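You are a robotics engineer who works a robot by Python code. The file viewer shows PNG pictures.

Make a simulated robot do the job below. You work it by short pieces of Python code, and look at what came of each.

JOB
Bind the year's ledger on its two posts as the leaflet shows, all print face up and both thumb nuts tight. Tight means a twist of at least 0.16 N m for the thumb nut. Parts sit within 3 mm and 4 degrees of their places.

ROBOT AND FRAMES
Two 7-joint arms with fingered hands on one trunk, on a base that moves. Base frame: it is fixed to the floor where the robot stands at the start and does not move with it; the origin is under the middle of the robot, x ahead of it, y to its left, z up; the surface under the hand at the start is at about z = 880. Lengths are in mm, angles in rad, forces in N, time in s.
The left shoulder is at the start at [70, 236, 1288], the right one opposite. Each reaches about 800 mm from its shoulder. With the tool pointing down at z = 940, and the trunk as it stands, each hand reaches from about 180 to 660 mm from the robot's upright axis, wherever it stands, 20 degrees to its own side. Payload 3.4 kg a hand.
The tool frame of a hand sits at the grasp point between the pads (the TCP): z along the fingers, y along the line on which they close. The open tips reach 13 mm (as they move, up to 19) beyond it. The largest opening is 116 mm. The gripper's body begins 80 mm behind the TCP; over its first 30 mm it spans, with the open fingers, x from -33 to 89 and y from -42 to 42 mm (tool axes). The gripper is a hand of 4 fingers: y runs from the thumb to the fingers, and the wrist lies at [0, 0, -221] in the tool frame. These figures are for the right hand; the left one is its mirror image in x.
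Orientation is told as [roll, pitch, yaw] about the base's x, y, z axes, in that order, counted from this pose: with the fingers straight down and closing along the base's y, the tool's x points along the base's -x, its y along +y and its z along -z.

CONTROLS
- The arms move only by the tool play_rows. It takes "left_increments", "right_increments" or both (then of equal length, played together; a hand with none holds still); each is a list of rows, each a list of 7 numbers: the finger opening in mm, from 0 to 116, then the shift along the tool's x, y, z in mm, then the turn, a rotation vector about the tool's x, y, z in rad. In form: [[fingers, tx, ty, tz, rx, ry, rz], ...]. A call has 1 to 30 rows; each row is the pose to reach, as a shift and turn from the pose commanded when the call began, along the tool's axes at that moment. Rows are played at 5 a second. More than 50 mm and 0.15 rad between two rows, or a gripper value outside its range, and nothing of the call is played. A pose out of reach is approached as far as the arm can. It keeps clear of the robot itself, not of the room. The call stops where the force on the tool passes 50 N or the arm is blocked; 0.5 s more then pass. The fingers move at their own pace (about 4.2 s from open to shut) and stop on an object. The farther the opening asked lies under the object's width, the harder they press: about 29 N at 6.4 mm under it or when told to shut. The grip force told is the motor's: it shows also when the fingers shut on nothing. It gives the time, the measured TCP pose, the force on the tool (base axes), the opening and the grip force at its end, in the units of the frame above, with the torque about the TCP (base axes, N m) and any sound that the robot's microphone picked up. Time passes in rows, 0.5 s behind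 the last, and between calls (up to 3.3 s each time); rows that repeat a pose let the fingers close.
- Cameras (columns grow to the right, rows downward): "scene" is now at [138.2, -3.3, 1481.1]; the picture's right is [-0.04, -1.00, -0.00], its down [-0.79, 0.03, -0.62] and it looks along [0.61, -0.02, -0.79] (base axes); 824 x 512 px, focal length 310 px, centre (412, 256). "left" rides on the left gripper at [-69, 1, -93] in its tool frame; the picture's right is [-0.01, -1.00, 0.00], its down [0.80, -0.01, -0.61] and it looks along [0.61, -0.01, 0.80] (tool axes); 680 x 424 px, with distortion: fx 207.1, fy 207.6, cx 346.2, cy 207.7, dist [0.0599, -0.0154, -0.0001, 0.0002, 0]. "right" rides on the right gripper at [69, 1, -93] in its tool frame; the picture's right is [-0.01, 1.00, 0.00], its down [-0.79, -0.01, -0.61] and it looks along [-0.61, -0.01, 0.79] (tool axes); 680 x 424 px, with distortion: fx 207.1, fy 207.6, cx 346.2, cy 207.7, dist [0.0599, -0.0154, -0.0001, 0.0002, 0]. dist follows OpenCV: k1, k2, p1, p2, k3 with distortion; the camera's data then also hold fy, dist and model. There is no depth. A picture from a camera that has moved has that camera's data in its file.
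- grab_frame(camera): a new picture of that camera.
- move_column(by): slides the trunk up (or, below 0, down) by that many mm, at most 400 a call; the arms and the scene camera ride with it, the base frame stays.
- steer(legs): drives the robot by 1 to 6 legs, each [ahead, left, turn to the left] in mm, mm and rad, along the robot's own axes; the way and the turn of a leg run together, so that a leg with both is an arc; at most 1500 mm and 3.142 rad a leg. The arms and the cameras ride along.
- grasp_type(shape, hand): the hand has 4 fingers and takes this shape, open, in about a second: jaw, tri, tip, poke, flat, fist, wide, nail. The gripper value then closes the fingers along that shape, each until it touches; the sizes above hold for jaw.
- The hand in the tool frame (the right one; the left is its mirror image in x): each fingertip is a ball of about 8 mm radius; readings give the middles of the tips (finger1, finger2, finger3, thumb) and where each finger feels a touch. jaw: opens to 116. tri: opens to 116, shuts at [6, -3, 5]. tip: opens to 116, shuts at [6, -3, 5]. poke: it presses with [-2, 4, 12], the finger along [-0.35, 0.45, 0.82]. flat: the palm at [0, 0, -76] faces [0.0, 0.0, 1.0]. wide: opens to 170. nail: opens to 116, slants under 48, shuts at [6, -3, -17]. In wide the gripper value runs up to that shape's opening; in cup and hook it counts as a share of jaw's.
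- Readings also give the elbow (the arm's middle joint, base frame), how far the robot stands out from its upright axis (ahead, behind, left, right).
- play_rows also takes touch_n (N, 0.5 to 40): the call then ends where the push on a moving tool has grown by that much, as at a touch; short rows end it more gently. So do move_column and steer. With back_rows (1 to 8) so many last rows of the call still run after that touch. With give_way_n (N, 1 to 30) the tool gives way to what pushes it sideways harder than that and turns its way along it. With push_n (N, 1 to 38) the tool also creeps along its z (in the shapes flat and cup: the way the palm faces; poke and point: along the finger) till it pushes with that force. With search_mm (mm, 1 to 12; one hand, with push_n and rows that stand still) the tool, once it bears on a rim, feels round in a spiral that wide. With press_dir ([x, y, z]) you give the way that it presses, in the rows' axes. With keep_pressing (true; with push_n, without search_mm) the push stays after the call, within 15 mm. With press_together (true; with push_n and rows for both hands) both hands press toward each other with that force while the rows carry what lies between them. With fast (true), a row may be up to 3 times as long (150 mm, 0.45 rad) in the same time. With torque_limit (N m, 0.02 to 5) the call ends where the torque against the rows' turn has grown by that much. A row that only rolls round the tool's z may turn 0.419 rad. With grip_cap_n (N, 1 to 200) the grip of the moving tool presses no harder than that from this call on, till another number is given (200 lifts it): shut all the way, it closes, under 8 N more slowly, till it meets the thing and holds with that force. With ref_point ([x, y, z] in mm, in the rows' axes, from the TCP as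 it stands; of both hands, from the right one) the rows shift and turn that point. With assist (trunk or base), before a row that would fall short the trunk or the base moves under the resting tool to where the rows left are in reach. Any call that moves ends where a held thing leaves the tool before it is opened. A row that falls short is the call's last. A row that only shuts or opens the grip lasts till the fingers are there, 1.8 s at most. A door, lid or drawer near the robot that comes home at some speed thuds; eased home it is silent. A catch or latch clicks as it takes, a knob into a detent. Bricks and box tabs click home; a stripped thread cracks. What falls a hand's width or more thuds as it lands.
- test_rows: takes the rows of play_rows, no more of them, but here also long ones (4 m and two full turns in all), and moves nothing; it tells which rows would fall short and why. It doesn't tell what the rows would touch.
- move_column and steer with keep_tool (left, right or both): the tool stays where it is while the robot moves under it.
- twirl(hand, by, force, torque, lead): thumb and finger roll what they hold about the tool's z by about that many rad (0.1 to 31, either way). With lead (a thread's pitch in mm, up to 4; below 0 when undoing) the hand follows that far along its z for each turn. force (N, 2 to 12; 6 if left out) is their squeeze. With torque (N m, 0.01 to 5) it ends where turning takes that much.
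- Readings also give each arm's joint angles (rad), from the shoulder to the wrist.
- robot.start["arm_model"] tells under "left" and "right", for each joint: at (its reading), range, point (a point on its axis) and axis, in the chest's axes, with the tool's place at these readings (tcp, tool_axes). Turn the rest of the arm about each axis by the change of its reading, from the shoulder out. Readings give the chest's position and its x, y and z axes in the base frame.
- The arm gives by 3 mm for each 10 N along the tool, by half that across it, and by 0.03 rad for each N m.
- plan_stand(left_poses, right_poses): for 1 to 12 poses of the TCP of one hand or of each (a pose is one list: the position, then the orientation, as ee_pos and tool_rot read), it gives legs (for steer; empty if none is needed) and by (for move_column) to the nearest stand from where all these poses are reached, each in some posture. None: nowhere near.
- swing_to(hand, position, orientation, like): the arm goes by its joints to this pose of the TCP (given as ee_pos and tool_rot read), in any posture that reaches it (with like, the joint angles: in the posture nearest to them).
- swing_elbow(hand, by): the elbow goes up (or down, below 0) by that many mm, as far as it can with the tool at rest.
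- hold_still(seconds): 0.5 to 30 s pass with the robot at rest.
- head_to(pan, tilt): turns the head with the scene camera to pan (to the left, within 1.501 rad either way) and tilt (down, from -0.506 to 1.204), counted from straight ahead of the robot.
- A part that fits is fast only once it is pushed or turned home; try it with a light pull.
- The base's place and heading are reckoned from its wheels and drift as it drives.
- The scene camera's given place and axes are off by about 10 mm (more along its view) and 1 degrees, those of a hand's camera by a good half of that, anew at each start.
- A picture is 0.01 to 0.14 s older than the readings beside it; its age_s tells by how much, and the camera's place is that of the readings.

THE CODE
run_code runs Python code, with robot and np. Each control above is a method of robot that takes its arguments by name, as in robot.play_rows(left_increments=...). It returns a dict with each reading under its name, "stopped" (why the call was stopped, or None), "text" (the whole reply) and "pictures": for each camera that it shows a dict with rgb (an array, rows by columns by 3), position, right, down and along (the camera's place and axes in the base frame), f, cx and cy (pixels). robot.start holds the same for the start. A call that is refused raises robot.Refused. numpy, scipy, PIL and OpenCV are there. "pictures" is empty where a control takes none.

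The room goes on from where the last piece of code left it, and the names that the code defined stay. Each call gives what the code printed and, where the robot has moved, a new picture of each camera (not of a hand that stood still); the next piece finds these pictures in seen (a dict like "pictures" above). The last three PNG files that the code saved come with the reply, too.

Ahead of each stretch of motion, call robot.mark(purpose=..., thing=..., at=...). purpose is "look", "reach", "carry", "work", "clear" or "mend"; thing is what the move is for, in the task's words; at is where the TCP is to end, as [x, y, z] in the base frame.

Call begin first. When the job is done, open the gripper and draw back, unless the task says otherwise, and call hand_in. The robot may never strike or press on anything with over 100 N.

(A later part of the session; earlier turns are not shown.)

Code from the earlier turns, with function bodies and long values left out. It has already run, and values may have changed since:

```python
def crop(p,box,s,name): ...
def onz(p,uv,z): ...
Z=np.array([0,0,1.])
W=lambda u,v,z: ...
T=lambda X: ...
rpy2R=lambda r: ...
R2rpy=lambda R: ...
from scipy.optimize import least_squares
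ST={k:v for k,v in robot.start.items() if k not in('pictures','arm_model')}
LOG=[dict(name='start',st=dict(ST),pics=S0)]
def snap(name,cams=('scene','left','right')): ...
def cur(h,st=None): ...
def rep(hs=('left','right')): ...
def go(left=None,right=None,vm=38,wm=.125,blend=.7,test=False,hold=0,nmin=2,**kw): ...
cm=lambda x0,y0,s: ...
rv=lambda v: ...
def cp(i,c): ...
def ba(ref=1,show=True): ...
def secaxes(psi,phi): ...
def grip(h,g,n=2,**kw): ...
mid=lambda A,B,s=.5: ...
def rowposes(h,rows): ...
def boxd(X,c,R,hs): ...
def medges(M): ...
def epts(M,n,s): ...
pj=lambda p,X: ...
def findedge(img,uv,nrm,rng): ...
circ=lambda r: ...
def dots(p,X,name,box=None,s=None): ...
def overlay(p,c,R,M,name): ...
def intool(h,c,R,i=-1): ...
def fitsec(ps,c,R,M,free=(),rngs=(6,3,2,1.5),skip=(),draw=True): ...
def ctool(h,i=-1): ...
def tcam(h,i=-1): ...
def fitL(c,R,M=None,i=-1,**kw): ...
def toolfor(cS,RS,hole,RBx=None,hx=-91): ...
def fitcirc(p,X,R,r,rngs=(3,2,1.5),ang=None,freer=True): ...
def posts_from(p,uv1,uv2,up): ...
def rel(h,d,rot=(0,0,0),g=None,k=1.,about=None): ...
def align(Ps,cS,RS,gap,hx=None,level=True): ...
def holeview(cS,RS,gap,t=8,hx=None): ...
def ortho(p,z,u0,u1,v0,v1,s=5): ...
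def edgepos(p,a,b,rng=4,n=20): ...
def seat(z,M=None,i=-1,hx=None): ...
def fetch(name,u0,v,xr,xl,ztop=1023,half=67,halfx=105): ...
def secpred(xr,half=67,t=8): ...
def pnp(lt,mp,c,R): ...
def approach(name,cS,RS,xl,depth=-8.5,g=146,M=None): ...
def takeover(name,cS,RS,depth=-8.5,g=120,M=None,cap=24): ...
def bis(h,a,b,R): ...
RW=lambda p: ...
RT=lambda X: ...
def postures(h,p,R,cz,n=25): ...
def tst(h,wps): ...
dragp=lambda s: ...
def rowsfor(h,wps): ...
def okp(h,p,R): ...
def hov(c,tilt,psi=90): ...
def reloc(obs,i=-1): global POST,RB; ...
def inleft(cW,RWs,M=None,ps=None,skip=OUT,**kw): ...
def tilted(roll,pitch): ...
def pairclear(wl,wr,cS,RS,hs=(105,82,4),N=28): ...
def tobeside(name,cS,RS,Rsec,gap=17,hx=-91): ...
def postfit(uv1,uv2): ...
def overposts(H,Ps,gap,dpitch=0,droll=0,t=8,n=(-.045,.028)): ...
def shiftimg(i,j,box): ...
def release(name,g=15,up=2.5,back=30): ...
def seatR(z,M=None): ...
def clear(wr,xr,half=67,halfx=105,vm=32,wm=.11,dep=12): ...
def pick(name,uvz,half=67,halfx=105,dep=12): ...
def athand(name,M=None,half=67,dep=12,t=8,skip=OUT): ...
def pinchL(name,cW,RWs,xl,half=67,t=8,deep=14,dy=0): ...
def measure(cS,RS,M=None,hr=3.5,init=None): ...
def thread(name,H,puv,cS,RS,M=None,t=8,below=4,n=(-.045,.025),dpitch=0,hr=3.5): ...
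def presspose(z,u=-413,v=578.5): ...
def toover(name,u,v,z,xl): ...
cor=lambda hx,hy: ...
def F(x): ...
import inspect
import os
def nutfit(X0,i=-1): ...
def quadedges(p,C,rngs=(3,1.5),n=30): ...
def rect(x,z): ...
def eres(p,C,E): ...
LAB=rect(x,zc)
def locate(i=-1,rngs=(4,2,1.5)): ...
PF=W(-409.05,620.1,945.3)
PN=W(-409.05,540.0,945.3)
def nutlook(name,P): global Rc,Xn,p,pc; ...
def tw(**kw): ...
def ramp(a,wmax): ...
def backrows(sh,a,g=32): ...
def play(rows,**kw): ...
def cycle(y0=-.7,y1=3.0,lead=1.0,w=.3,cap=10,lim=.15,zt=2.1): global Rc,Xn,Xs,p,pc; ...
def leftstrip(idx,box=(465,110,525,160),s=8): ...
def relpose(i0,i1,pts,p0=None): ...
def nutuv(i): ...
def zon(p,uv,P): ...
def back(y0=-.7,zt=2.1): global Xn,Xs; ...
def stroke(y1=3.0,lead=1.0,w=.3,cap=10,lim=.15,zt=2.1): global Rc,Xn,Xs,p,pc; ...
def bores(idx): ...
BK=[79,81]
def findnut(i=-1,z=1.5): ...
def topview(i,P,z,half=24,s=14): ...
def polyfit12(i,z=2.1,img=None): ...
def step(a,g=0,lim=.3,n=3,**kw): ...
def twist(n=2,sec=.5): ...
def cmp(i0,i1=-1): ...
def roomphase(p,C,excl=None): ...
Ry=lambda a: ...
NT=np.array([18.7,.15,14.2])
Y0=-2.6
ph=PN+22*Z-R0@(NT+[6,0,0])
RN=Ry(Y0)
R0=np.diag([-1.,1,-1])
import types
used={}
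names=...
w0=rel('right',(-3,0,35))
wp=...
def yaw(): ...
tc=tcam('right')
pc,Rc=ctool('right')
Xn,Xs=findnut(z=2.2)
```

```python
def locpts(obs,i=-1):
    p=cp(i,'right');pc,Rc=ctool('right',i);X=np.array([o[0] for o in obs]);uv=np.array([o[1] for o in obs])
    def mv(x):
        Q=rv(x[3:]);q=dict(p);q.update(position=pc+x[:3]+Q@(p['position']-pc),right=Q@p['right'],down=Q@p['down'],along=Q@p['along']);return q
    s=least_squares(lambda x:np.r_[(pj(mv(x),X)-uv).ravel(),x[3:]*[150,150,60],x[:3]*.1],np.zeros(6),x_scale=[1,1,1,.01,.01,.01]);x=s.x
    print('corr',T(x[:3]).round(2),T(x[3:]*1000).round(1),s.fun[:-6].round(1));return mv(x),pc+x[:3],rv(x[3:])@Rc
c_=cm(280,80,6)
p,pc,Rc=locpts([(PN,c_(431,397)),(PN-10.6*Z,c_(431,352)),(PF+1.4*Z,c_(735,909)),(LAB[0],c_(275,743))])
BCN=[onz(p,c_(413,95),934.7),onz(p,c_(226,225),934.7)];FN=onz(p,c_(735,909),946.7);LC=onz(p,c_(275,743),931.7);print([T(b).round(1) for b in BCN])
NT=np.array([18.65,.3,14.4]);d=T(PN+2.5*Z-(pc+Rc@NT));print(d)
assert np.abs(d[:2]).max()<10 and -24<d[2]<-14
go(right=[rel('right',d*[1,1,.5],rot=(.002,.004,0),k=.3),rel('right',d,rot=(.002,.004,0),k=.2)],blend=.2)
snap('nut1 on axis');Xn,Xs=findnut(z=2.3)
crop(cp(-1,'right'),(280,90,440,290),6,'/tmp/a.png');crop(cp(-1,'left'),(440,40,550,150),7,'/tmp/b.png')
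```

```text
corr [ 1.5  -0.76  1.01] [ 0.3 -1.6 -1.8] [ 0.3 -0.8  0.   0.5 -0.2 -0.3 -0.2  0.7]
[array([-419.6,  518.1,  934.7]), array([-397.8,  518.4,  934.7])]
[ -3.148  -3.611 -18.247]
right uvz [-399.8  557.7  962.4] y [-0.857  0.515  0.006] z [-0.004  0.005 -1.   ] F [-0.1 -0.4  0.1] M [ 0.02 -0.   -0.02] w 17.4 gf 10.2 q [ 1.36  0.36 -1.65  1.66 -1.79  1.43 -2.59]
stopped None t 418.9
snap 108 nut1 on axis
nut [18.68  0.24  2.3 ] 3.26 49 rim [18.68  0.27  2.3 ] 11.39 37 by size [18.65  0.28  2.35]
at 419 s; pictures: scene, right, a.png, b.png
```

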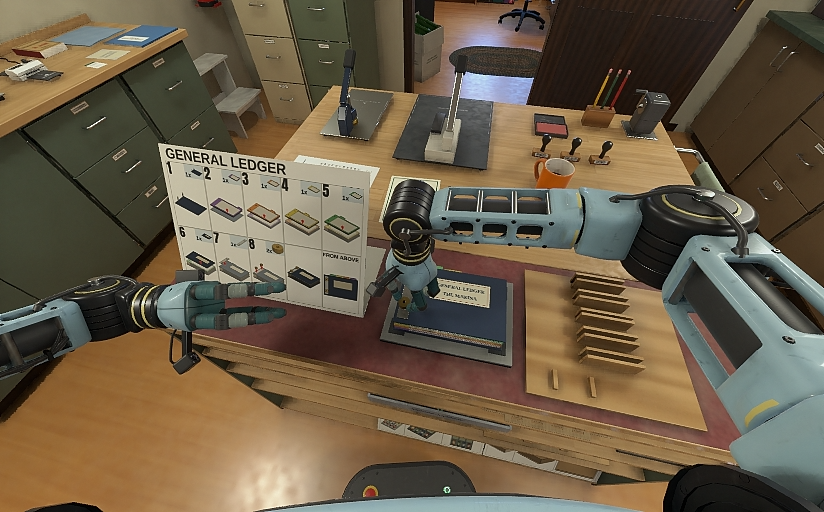

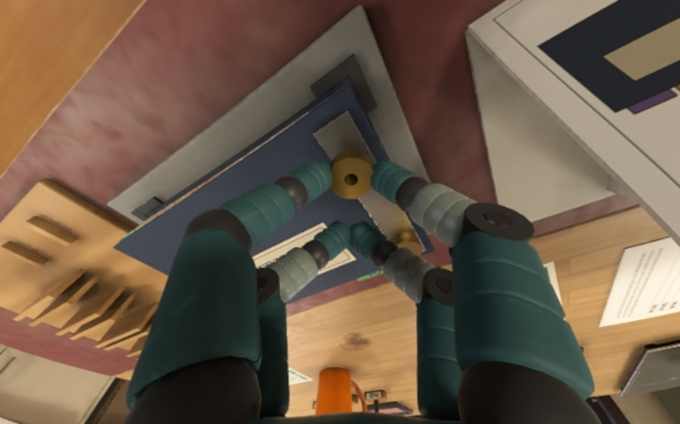

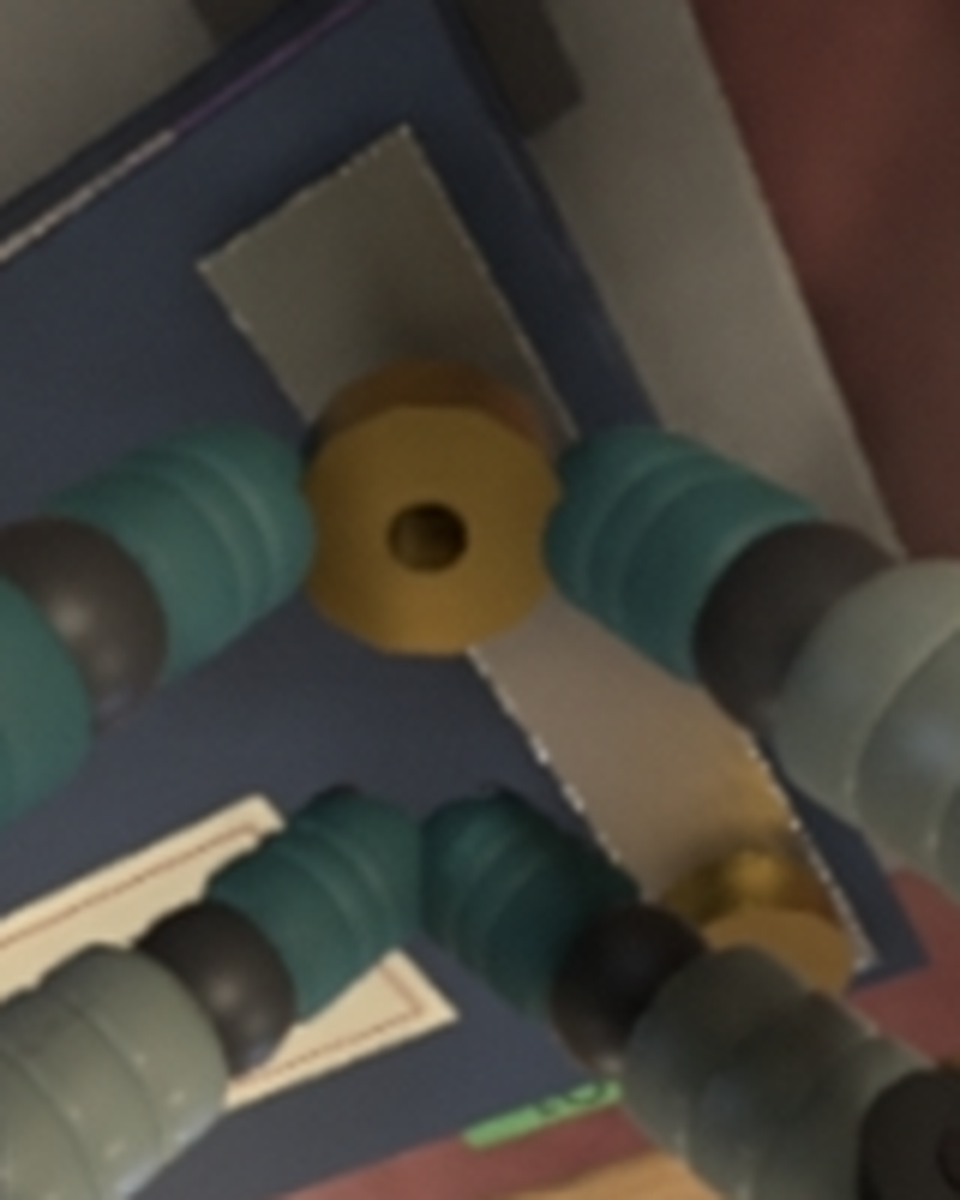

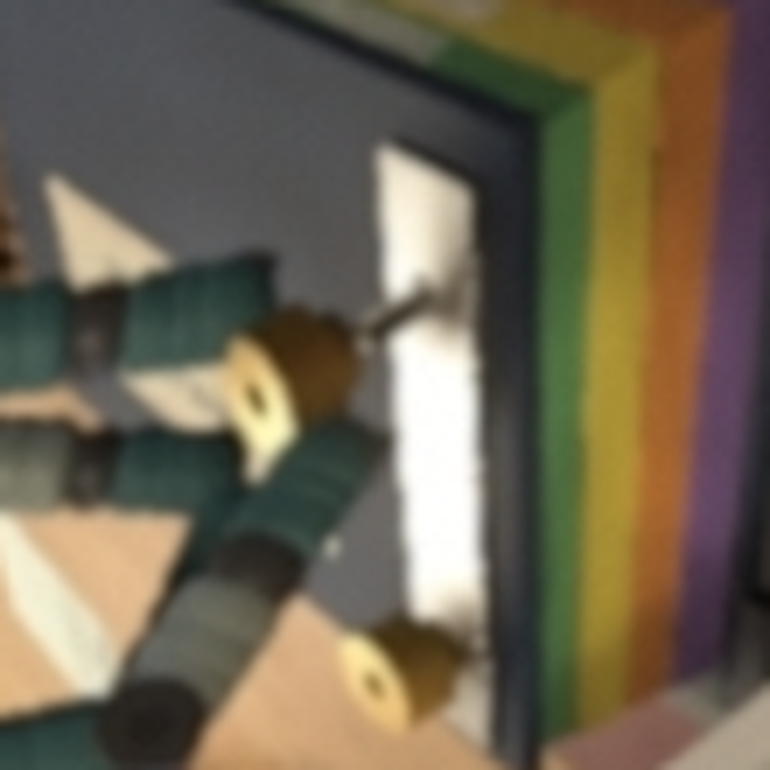

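```python
c_=cm(280,90,6)
p,pc,Rc=locpts([(BCN[0],c_(407,123)),(BCN[1],c_(196,265)),(LC,c_(259,793)),(LAB[3]+(LC-LAB[0]),c_(459,1019))])
d=T(PN-(pc+Rc@NT));print(d,T(Rc[:,2]))
```

```text
corr [-0.2  -0.52 -0.14] [ 0.2 -0.3 -0.7] [-0.2  0.2  0.3 -0.3 -0.2  0.4  0.1 -0.2]
[-1.005 -0.929 -1.849] [-0.002  0.004 -1.   ]
at 419 s; pictures: none, as the robot has not moved
```

```python
go(right=[rel('right',(-.9,-.85,-.6),k=.035),rel('right',(-.9,-.85,-10),k=.05)],blend=0,touch_n=3)
snap('nut1 on thread');Xn,Xs=findnut(z=2.3);print(T(ctool('right')[0]))
crop(cp(-1,'right'),(280,90,440,290),5,'/tmp/a.png');crop(cp(-1,'left'),(440,40,550,150),7,'/tmp/b.png')
```

```text
right uvz [-399.8  557.7  954.1] y [-0.857  0.515  0.006] z [-0.004  0.005 -1.   ] F [ 1.   1.8 -0.2] M [-0.01 -0.01  0.  ] w 17.4 gf 10.2 q [ 1.34  0.35 -1.66  1.65 -1.8   1.42 -2.59]
stopped stopped in row 9 (right hand): the force on the tool changed by as much as was asked; the commanded pose now lies on the row's line, as far along as the tool got t 421.3
snap 109 nut1 on thread
nut [18.36  0.38  2.3 ] 3.21 49 rim [18.29  0.41  2.3 ] 11.39 37 by size [18.25  0.41  2.38]
[-401.068  556.73   953.21 ]
at 421 s; pictures: scene, right, a.png, b.png
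```

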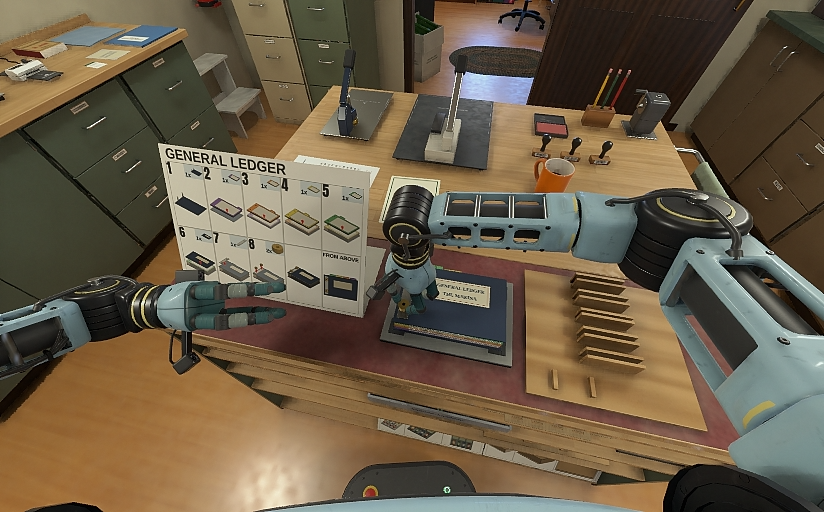

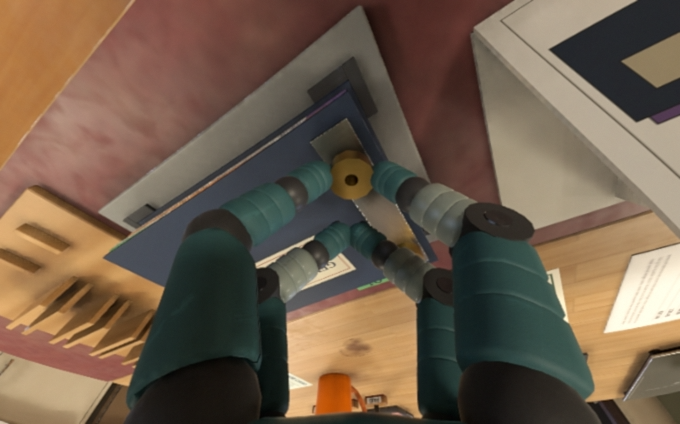

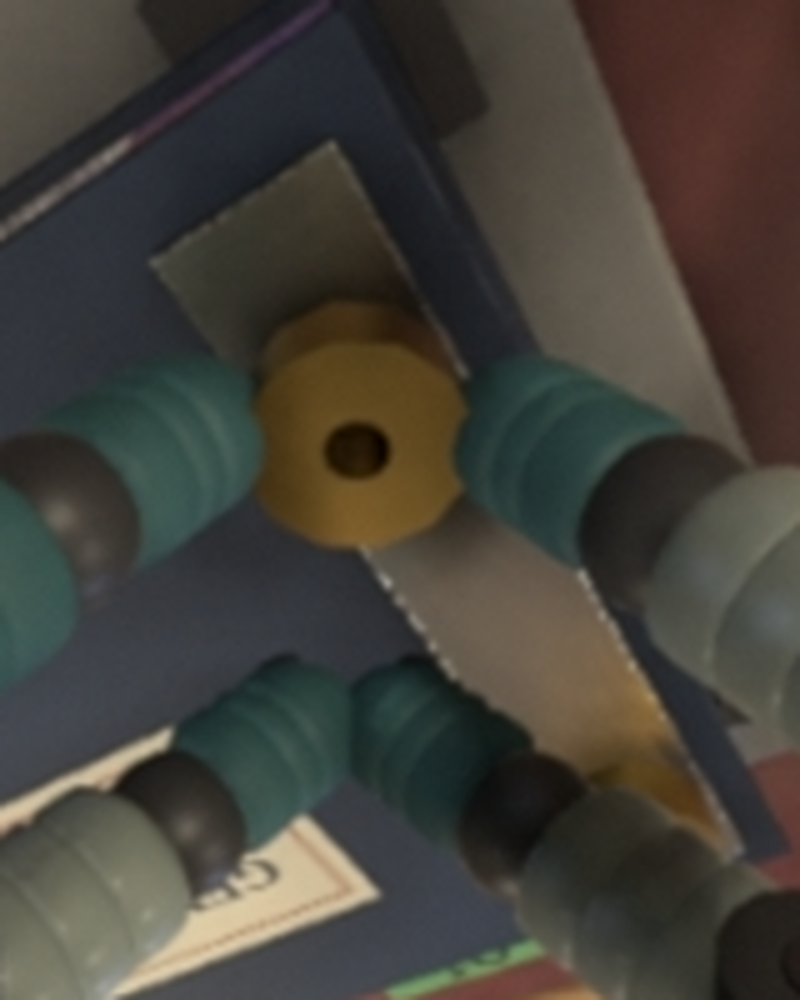

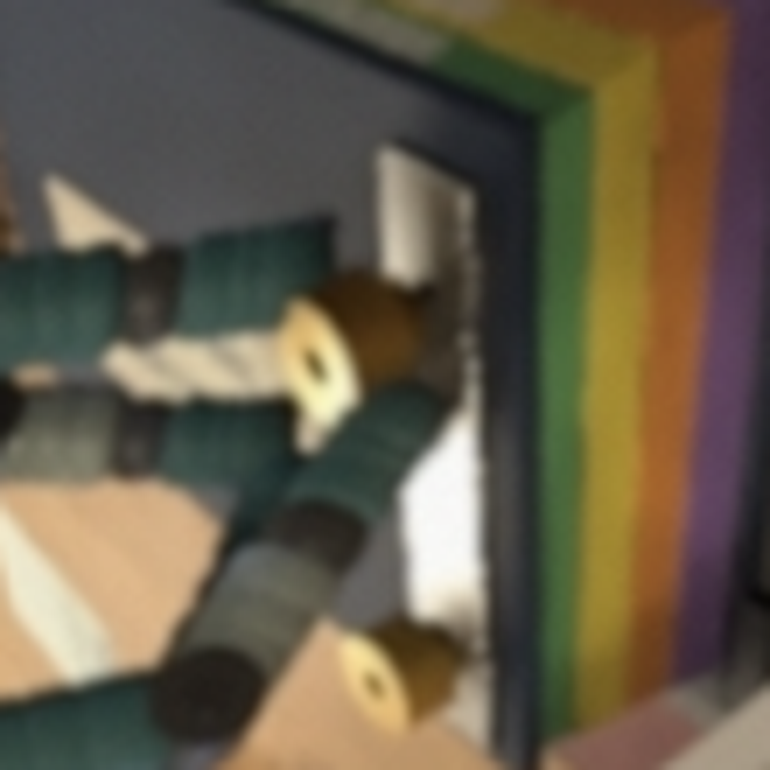

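```python
robot.mark(purpose='work',thing='thumb nut',at=[float(x) for x in PN+1.4*Z-Ry(3.0)@np.array([19,0,2.])])
ts=ramp(3.05-yaw(),.3)
r=play([[14,float(-.5*min(1,(k+1)/2)),0,float(.5*min(1,(k+1)/2)+t/6.283),0,0,float(t)] for k,t in enumerate(ts)],fast=True,torque_limit=.15)
snap('stroke');Xn,Xs=findnut(z=2.1);p,pc,Rc=locate();print('nut top',T(pc+Rc@Xs).round(2));SK=[len(LOG)-1];polyfit12(109);polyfit12(len(LOG)-1)
leftstrip([109,-1],box=(465,60,525,115));bores([109,-1])
```

```text
right uvz [-412.6  560.4  952.4] y [-0.996 -0.094  0.004] z [-0.004 -0.005 -1.   ] F [0.5 2.  2.3] M [-0.09 -0.01  0.02] w 17.1 gf 9.6 q [ 0.82  0.2  -1.05  1.58 -2.32  1.83  2.82]
stopped None t 425.9
yaw 3.047 axis [-410.8  541.5  952.5] twist at nut 0.007 touch [[19.2, 10.1, 3.4], None, None, [18.9, -12.2, 4.5]]
snap 110 stroke
nut [18.36 -0.36  2.1 ] 3.21 49 rim [18.39 -0.56  2.1 ] 11.37 28 by size [18.24 -0.55  2.36]
corr [ 0.18  0.4  -0.88] [-0.  -0.1  0.5] 86 89
nut top [-408.84  540.98  949.71]
109 yaw -149.1 facet phase in tool 17.3 in room 18.3 amp 0.11 tip offset [ 0.86 -0.55] r 2.33 depth 1.62
110 yaw 174.6 facet phase in tool 15.4 in room 10.0 amp 0.13 tip offset [ 0.01 -0.  ] r 3.2 depth 0.01
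nut [19.1   0.34  1.  ] 3.17 49 rim [19.04  0.37  1.  ] 11.22 37 by size [18.25  0.41  2.38]
nut [18.99 -0.38  1.  ] 3.17 49 rim [19.02 -0.58  1.  ] 11.23 28 by size [18.24 -0.55  2.36]
at 426 s; pictures: scene, right, b.png, a.png
```

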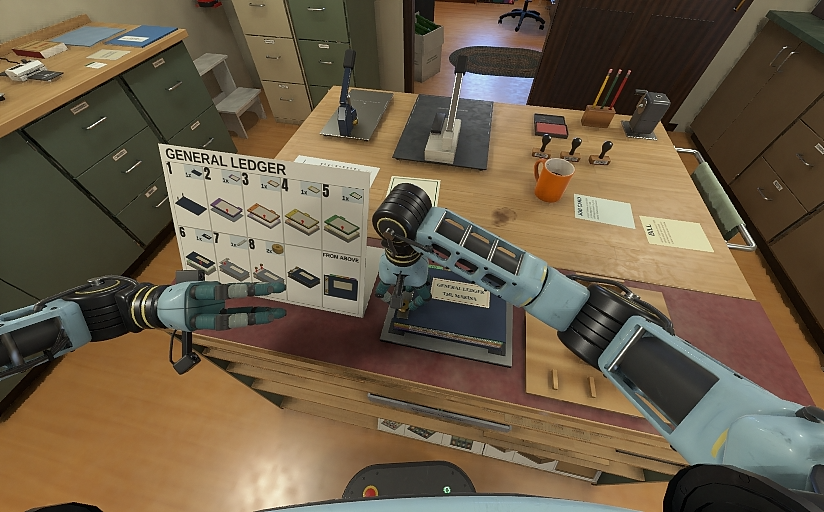

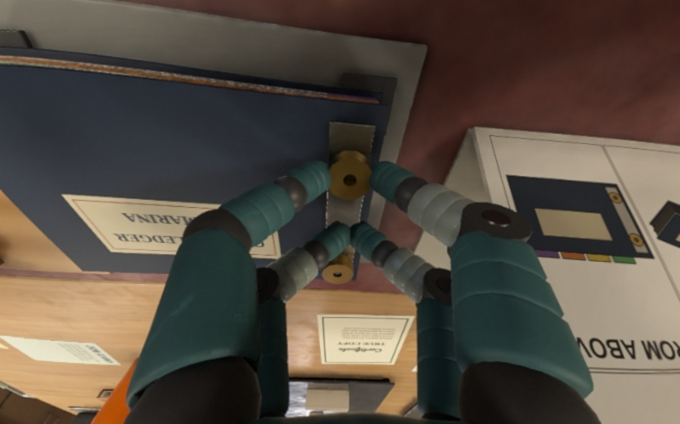

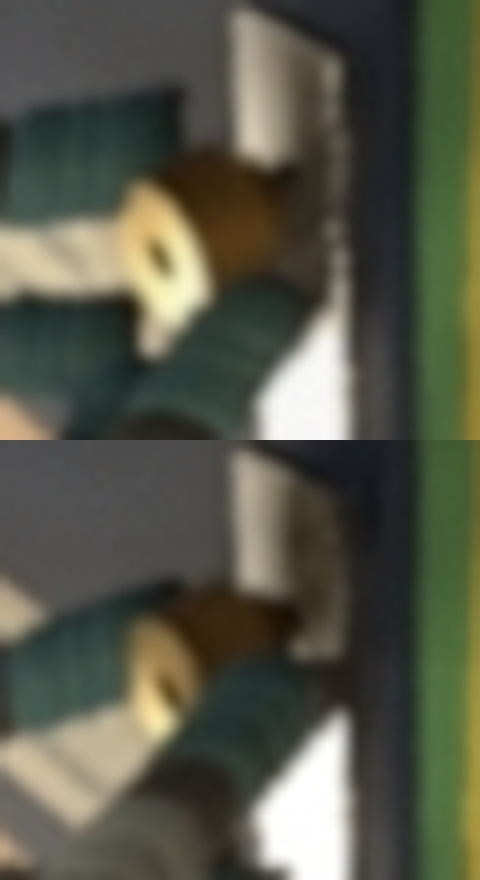

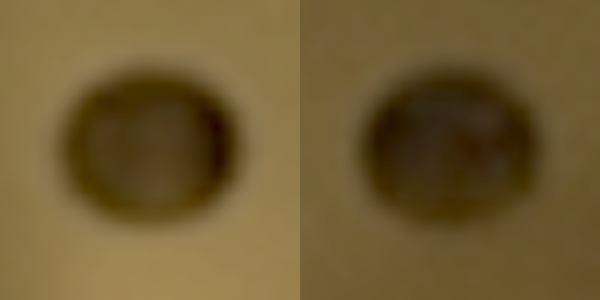

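```python
print(T(ST['right_elbow']))
for k in range(2):
    back(y0=-2.4,zt=2.4);r=stroke(y1=2.5,zt=2.4);SK.append(len(LOG)-1)
    if r['stopped']:break
leftstrip(SK,box=(465,60,525,115),s=6);bores(SK)
```

```text
[-123.916  470.154 1115.2  ]
right uvz [-396.5  554.   951.4] y [-0.739  0.674 -0.002] z [-0.001 -0.004 -1.   ] F [ 0.5 -0.5 -0.1] M [ 0.01 -0.03 -0.01] w 32.9 gf 0.1 q [ 1.35  0.36 -1.67  1.66 -1.8   1.41 -2.39]
stopped None t 430.6
yaw -2.402 axis [-409.3  540.   951.5] twist at nut -0.024 touch None
snap 111 wound back
nut [17.9  1.4  2.4] 3.23 49 rim [17.84  1.38  2.4 ] 11.44 47 by size [18.    1.37  2.11]
right uvz [-397.5  554.3  951.2] y [-0.737  0.676 -0.001] z [-0.001 -0.002 -1.   ] F [-0.3 -0.3 -0.5] M [0.   0.02 0.01] w 19.5 gf 10.3 q [ 1.35  0.36 -1.67  1.66 -1.8   1.41 -2.39]
stopped None t 431.7
yaw -2.4 axis [-410.4  540.2  951.2] twist at nut 0.011 touch [[19.4, 11.1, 4.2], None, None, [18.0, -11.6, 4.3]]
right uvz [-421.8  556.5  952.1] y [-0.8   -0.6    0.002] z [-0.001 -0.002 -1.   ] F [-0.5  0.3 -0.3] M [-0.04  0.01  0.01] w 16.8 gf 10.3 q [ 0.92  0.21 -1.16  1.56 -2.23  1.76  2.34]
stopped None t 435.9
yaw 2.498 axis [-410.4  541.3  952.1] twist at nut 0.014 touch [[18.7, 10.7, 4.2], None, None, [18.3, -11.1, 3.7]]
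snap 112 stroke
nut [18.73  0.18  2.4 ] 3.19 49 rim [18.69  0.05  2.4 ] 11.51 34 by size [19.18  0.03  1.53]
corr [ 0.37 -0.71  0.26] [-0.  -0.3  0.8] 66 70
nut top [-409.    540.5   949.91]
right uvz [-397.7  555.1  951.9] y [-0.74   0.673  0.004] z [-0.003  0.003 -1.   ] F [ 0.2  1.  -0.1] M [-0.01 -0.   -0.01] w 32.6 gf 0.0 q [ 1.35  0.36 -1.67  1.66 -1.8   1.41 -2.39]
stopped None t 440.1
yaw -2.404 axis [-410.5  541.1  951.9] twist at nut 0.0 touch None
snap 113 wound back
nut [18.84 -0.48  2.4 ] 3.21 49 rim [18.79 -0.53  2.4 ] 11.42 44 by size [18.86 -0.53  2.28]
right uvz [-398.7  556.5  950.9] y [-0.735  0.678  0.005] z [-0.002  0.005 -1.   ] F [ 0.1 -0.2  0.4] M [0.04 0.01 0.02] w 19.5 gf 10.0 q [ 1.35  0.36 -1.67  1.66 -1.8   1.41 -2.38]
stopped None t 441.7
yaw -2.396 axis [-411.6  542.6  950.9] twist at nut 0.016 touch [[19.2, 10.6, 4.5], None, None, [18.9, -11.9, 3.9]]
right uvz [-420.6  556.4  950.2] y [-0.802 -0.597  0.002] z [-0.005  0.004 -1.   ] F [ 0.  -0.1  0.2] M [0.02 0.01 0.04] w 18.7 gf 9.3 q [ 0.91  0.21 -1.16  1.57 -2.23  1.76  2.34]
stopped None t 446.0
yaw 2.502 axis [-409.2  541.1  950.1] twist at nut 0.041 touch [[19.5, 10.8, 3.5], None, None, [18.1, -12.3, 3.7]]
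snap 114 stroke
nut [18.6   0.02  2.4 ] 3.18 49 rim [18.52 -0.08  2.4 ] 11.52 32 by size [19.04 -0.1   1.49]
corr [-0.24  0.91  0.01] [-0.  -0.3  1.8] 66 70
nut top [-409.24  540.66  948.95]
nut [18.99 -0.38  1.  ] 3.17 49 rim [19.02 -0.58  1.  ] 11.23 28 by size [18.24 -0.55  2.36]
nut [19.52  0.14  1.  ] 3.14 49 rim [19.48  0.01  1.  ] 11.33 34 by size [19.18  0.03  1.53]
nut [19.4  -0.01  1.  ] 3.13 49 rim [19.32 -0.12  1.  ] 11.34 32 by size [19.04 -0.1   1.49]
at 446 s; pictures: scene, right, b.png, a.png
```

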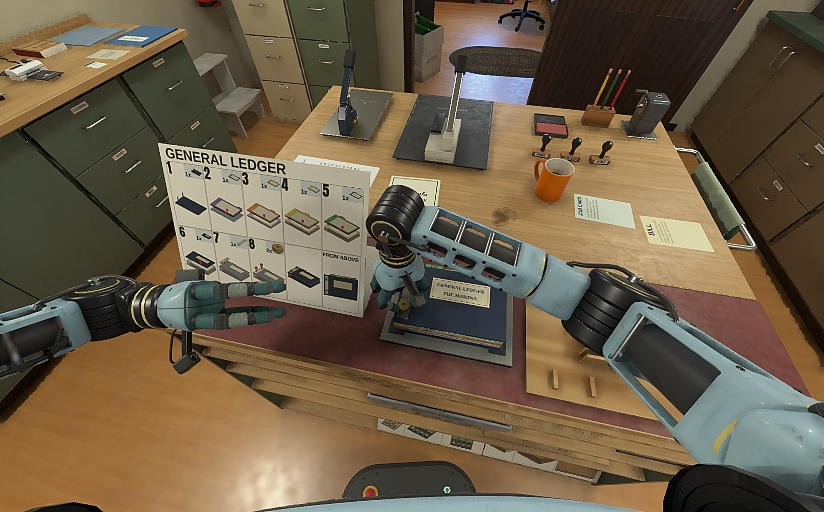

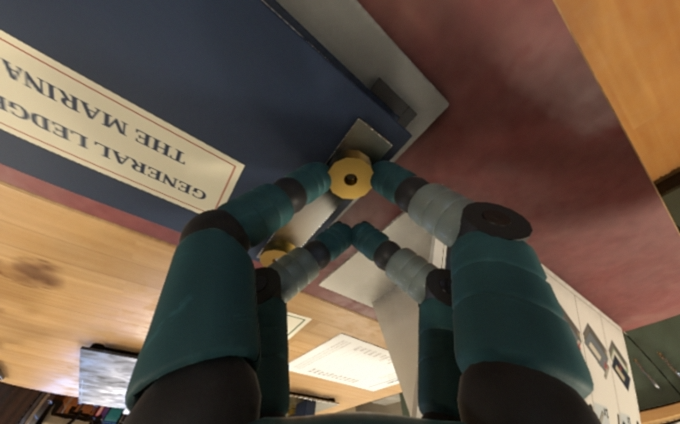

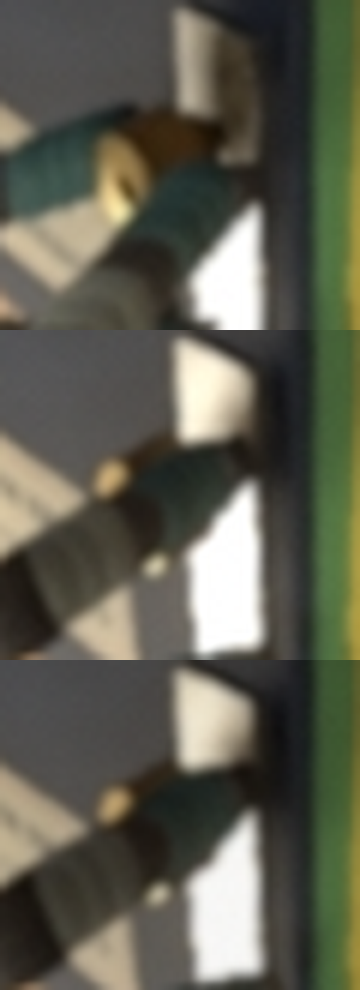

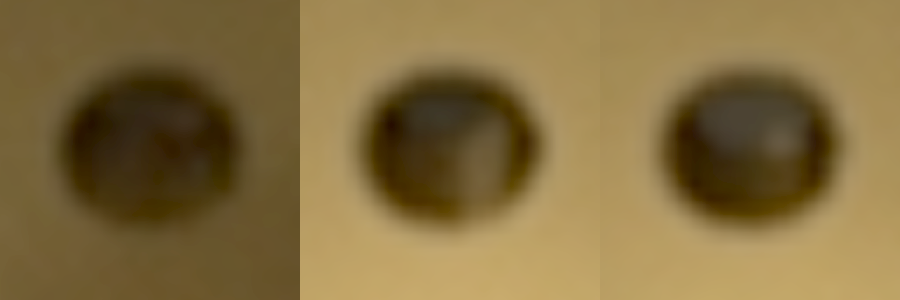

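```python
for k in range(2):
    back(y0=-2.6,zt=2.4);r=stroke(y1=2.1,zt=2.4);SK.append(len(LOG)-1)
    if r['stopped']:break
bores([86,88,90,92]);os.replace('/tmp/a.png','/tmp/b.png');bores(BK[-2:]+SK[-2:])
for i in BK[-2:]+SK[-2:]: polyfit12(i)
```

```text
right uvz [-399.3  558.5  953.1] y [-0.857  0.516  0.003] z [-0.004 -0.    -1.   ] F [-0.   0.8  0.2] M [ 0.   -0.01  0.  ] w 32.4 gf 0.0 q [ 1.37  0.35 -1.69  1.64 -1.78  1.39 -2.6 ]
stopped None t 450.6
yaw -2.6 axis [-409.1  542.3  953.1] twist at nut 0.008 touch None
snap 115 wound back
nut [20.04  0.75  2.4 ] 3.19 49 rim [20.07  0.71  2.4 ] 11.27 45 by size [19.5   0.75  3.43]
right uvz [-399.   556.5  951.9] y [-0.857  0.516  0.002] z [-0.003 -0.001 -1.   ] F [ 0.9 -0.3  0.8] M [0.06 0.01 0.03] w 18.6 gf 9.9 q [ 1.37  0.35 -1.69  1.64 -1.78  1.39 -2.6 ]
stopped None t 451.7
yaw -2.6 axis [-408.8  540.3  951.9] twist at nut 0.013 touch [[18.4, 11.3, 4.9], None, None, [18.0, -10.7, 5.0]]
right uvz [-427.1  550.9  950.1] y [-0.508 -0.862 -0.006] z [ 0.001  0.006 -1.   ] F [4.4 0.4 0.3] M [ 0.   -0.05  0.06] w 17.1 gf 9.4 q [ 0.97  0.21 -1.24  1.56 -2.17  1.72  1.99]
stopped None t 455.8
yaw 2.103 axis [-410.7  541.2  950.1] twist at nut 0.011 touch [[17.7, 11.1, 5.1], None, None, [18.0, -11.6, 3.1]]
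snap 116 stroke
nut [19.61 -0.2   2.4 ] 3.21 49 rim [19.63 -0.17  2.4 ] 11.37 34 by size [19.5  -0.17  2.63]
corr [-0.51 -0.63  0.25] [-0.  0.  1.] 59 62
nut top [-409.44  540.48  947.74]
right uvz [-401.3  557.4  950.9] y [-0.862  0.506 -0.001] z [ 0.001 -0.001 -1.   ] F [ 0.5 -0.4  0.1] M [ 0.    0.02 -0.01] w 32.5 gf 0.1 q [ 1.37  0.34 -1.7   1.63 -1.78  1.39 -2.6 ]
stopped None t 460.0
yaw -2.611 axis [-410.9  541.   950.9] twist at nut -0.022 touch None
snap 117 wound back
nut [17.95 -0.65  2.4 ] 3.26 49 rim [17.95 -0.72  2.4 ] 11.45 47 by size [18.15 -0.73  2.04]
right uvz [-398.7  558.5  951.3] y [-0.861  0.508  0.003] z [-0.001  0.005 -1.   ] F [-0.  -0.3 -0.7] M [-0.01 -0.04  0.02] w 15.4 gf 5.9 q [ 1.37  0.35 -1.7   1.64 -1.78  1.39 -2.6 ]
stopped None t 462.1
yaw -2.609 axis [-408.4  542.1  951.2] twist at nut 0.017 touch [[17.6, 11.2, 4.8], None, None, [20.1, -10.3, 4.9]]
right uvz [-425.8  551.3  950.1] y [-0.505 -0.863 -0.005] z [ 0.001  0.005 -1.   ] F [-1.8  1.8 -0.3] M [0.02 0.03 0.05] w 16.4 gf 10.0 q [ 0.97  0.22 -1.24  1.56 -2.17  1.72  1.99]
stopped None t 466.2
yaw 2.1 axis [-409.4  541.7  950.1] twist at nut 0.038 touch [[17.4, 10.9, 3.7], None, None, [19.5, -10.5, 3.3]]
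snap 118 stroke
nut [18.96  0.56  2.4 ] 3.29 49 rim [18.81  0.56  2.4 ] 11.45 36 by size [19.02  0.55  2.03]
corr [ 0.65 -0.9   1.06] [-0.  -0.1  0.8] 59 61
nut top [-409.26  540.43  947.24]
nut [20.35  0.43  1.  ] 3.22 49 rim [20.35  0.39  1.  ] 11.27 25 by size [19.79  0.42  2.01]
nut [19.64 -0.14  1.  ] 3.24 47 rim [19.5  -0.07  1.  ] 11.32 23 by size [19.16 -0.06  1.59]
nut [19.63  0.01  1.  ] 3.26 49 rim [19.52 -0.    1.  ] 11.28 25 by size [18.97  0.02  1.97]
nut [20.   -0.05  1.  ] 3.29 46 rim [19.82 -0.09  1.  ] 11.24 27 by size [19.12 -0.06  2.24]
nut [20.81  0.7   1.  ] 3.14 49 rim [20.84  0.67  1.  ] 11.09 45 by size [19.5   0.75  3.43]
nut [18.76 -0.68  1.  ] 3.21 49 rim [18.75 -0.75  1.  ] 11.27 47 by size [18.15 -0.73  2.04]
nut [20.39 -0.23  1.  ] 3.16 49 rim [20.41 -0.21  1.  ] 11.19 34 by size [19.5  -0.17  2.63]
nut [19.75  0.51  1.  ] 3.24 49 rim [19.6   0.52  1.  ] 11.27 36 by size [19.02  0.55  2.03]
115 yaw -149.0 facet phase in tool 12.2 in room 13.2 amp 0.14 tip offset [1.39 0.19] r 1.96 depth 2.71
117 yaw -149.5 facet phase in tool 11.5 in room 12.0 amp 0.15 tip offset [ 1.39 -0.1 ] r 1.98 depth 2.6
116 yaw 120.4 facet phase in tool 11.1 in room 11.4 amp 0.16 tip offset [ 1.39 -0.11] r 1.93 depth 2.68
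118 yaw 120.4 facet phase in tool 10.6 in room 11.0 amp 0.15 tip offset [ 1.24 -0.03] r 2.15 depth 2.37
at 466 s; pictures: scene, right, b.png, a.png
```

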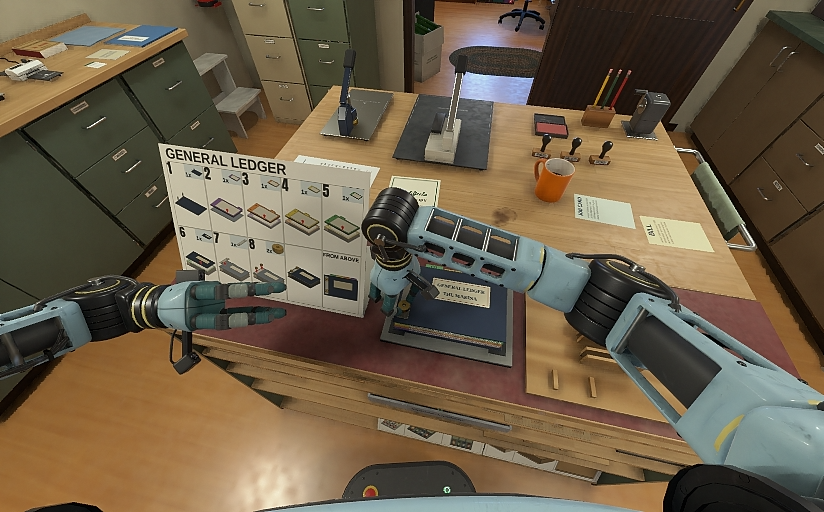

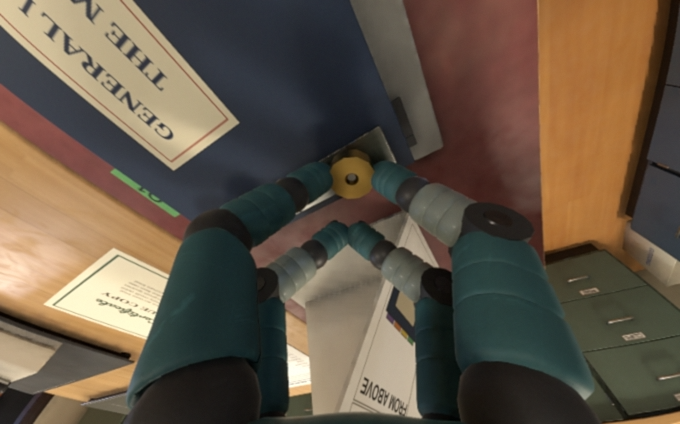

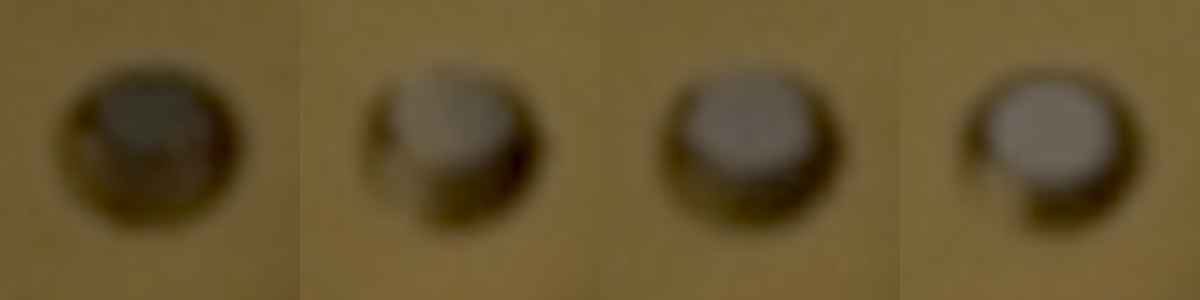

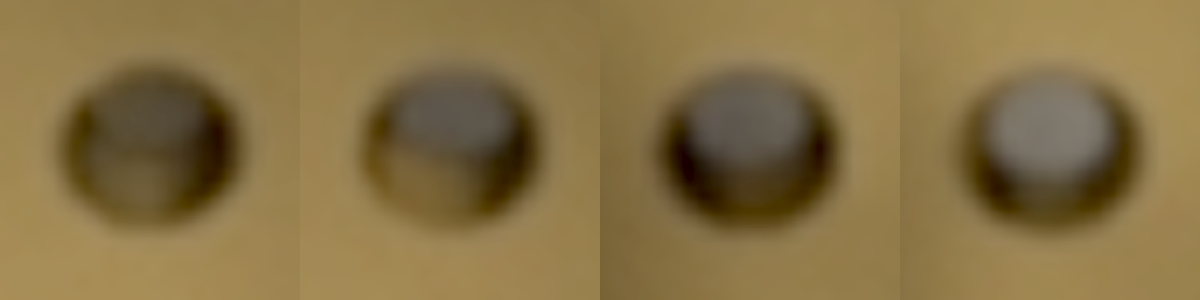

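```python
back(y0=-2.6,zt=2.3)
assert abs(Xs[0]-19)<3 and abs(Xs[1])<3 and abs(Xs[2]-2)<3
sh=[float(.7*(Xs[0]-18.8)),float(.7*Xs[1]),float(.7*(Xs[2]-2.0))]
play([[12,*sh,0,0,0]]*3,grip_cap_n=17)
snap('pre seat',('right',));findnut(z=2.);polyfit12(len(LOG)-1)
r=play([[12,0,0,float(t/6.283),0,0,float(t)] for t in ramp(4.1,.145)],torque_limit=.13)
snap('seating');Xn,Xs=findnut(z=2.1);SK.append(len(LOG)-1);print(ST['right_fingertips']);polyfit12(len(LOG)-1)
crop(cp(-1,'right'),(280,120,425,240),6,'/tmp/b.png')
```

```text
right uvz [-399.8  557.6  950. ] y [-0.857  0.515  0.001] z [-0.003 -0.003 -1.   ] F [-0.8  0.5 -0.3] M [ 0.   -0.01  0.03] w 32.2 gf 0.0 q [ 1.37  0.35 -1.7   1.63 -1.78  1.39 -2.6 ]
stopped None t 470.5
yaw -2.601 axis [-409.6  541.3  950.1] twist at nut 0.047 touch None
snap 119 wound back
nut [18.94  0.34  2.3 ] 3.31 49 rim [18.79  0.26  2.3 ] 11.42 44 by size [18.88  0.25  2.15]
right uvz [-399.6  557.8  949.6] y [-0.857  0.515  0.001] z [-0.002 -0.001 -1.   ] F [ 0.2 -0.9  0.2] M [0.05 0.01 0.09] w 17.2 gf 16.6 q [ 1.37  0.35 -1.7   1.63 -1.78  1.39 -2.6 ]
stopped None t 471.8
yaw -2.601 axis [-409.3  541.5  949.6] twist at nut 0.078 touch [[18.0, 11.4, 3.4], None, None, [19.8, -11.7, 3.1]]
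snap 120 pre seat
nut [19.28  0.49  2.  ] 3.37 44 rim [19.12  0.55  2.  ] 11.46 38 by size [19.39  0.53  1.52]
120 yaw -148.9 facet phase in tool 11.1 in room 12.1 amp 0.15 tip offset [0.91 0.11] r 1.83 depth 1.74
right uvz [-436.7  538.5  949.7] y [ 0.069 -0.998  0.002] z [-0.01  -0.003 -1.   ] F [-19.3  -1.5   0.2] M [-0.02  0.09  0.09] w 14.4 gf 10.8 q [ 1.04  0.23 -1.34  1.59 -2.08  1.65  1.46]
stopped None t 479.2
yaw 1.501 axis [-417.8  539.8  949.5] twist at nut 0.092 touch [[22.1, 8.4, 2.5], None, None, [21.1, -10.1, 2.4]]
snap 121 seating
nut [24.33 -1.39  2.1 ] 2.55 14 rim [24.75 -2.78  2.1 ] 11.45 15 by size [24.96 -2.78  1.68]
[[17.8, 11.5, 2.5], [-18.1, 6.1, 1.2], [-19.3, -5.5, 0.5], [17.1, -12.6, 2.6]]
121 yaw 85.9 facet phase in tool 11.6 in room 7.5 amp 0.25 tip offset [1.48 0.17] r 1.17 depth 3.15
at 479 s; pictures: scene, right, b.png
```

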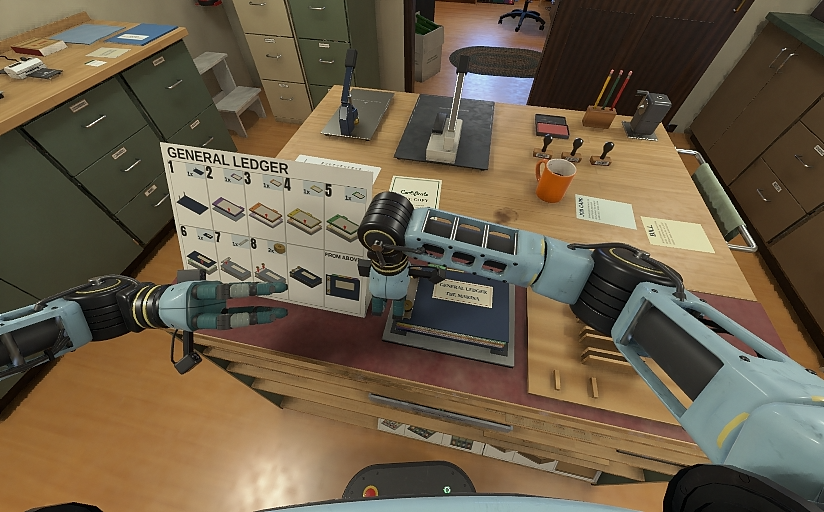

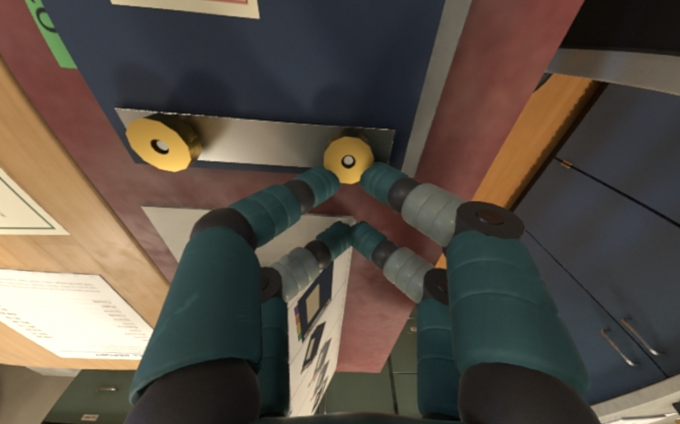

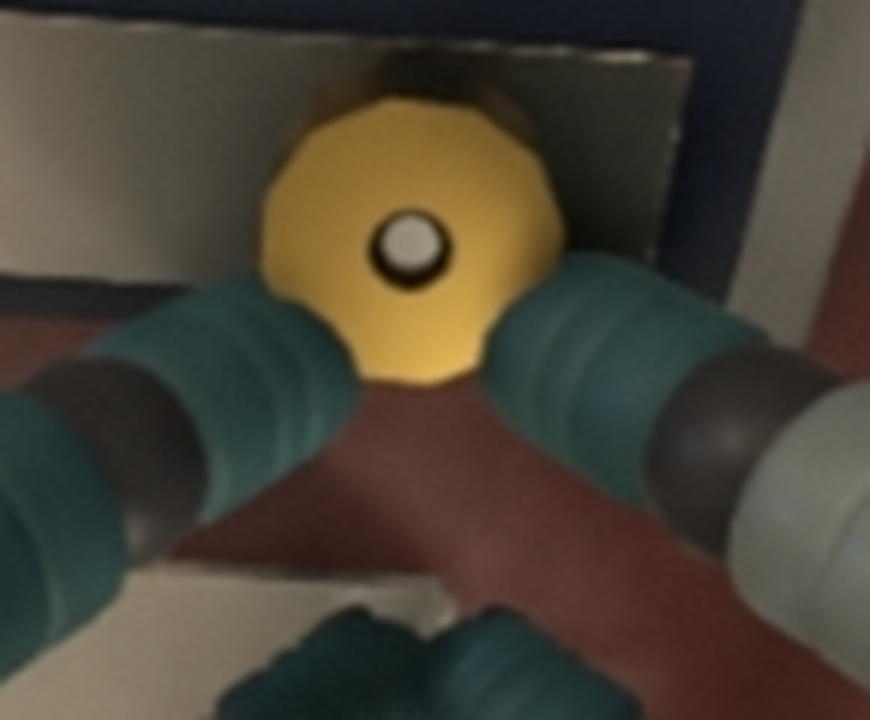

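```python
r=play([[30,0,0,0,0,0,0]]*3)
snap('released');Xn,Xs=findnut(z=2.);polyfit12(len(LOG)-1);print(ST['right_fingertips'])
crop(cp(-1,'right'),(100,90,425,240),4,'/tmp/c.png');cmp(103)
```

```text
right uvz [-438.7  537.2  949.1] y [ 0.067 -0.998  0.006] z [-0.016 -0.007 -1.   ] F [0.1 0.4 0.5] M [ 0.   -0.02  0.01] w 29.5 gf 0.1 q [ 1.04  0.21 -1.34  1.56 -2.08  1.65  1.46]
stopped None t 482.3
yaw 1.504 axis [-419.7  538.4  948.8] twist at nut 0.002 touch None
snap 122 released
nut [12.03  6.51  2.  ] 9.21 11 rim [10.79  6.37  2.  ] 11.91 15 by size [13.28  5.99 -1.78]
122 yaw 86.1 facet phase in tool 21.6 in room 17.7 amp 0.3 tip offset [0.8  0.33] r 2.1 depth 1.33
[[19.2, 23.9, 5.6], [-19.4, 23.5, 5.6], [-18.5, -23.7, 5.5], [19.0, -23.0, 5.0]]
at 482 s; pictures: scene, right, c.png, a.png, b.png
```

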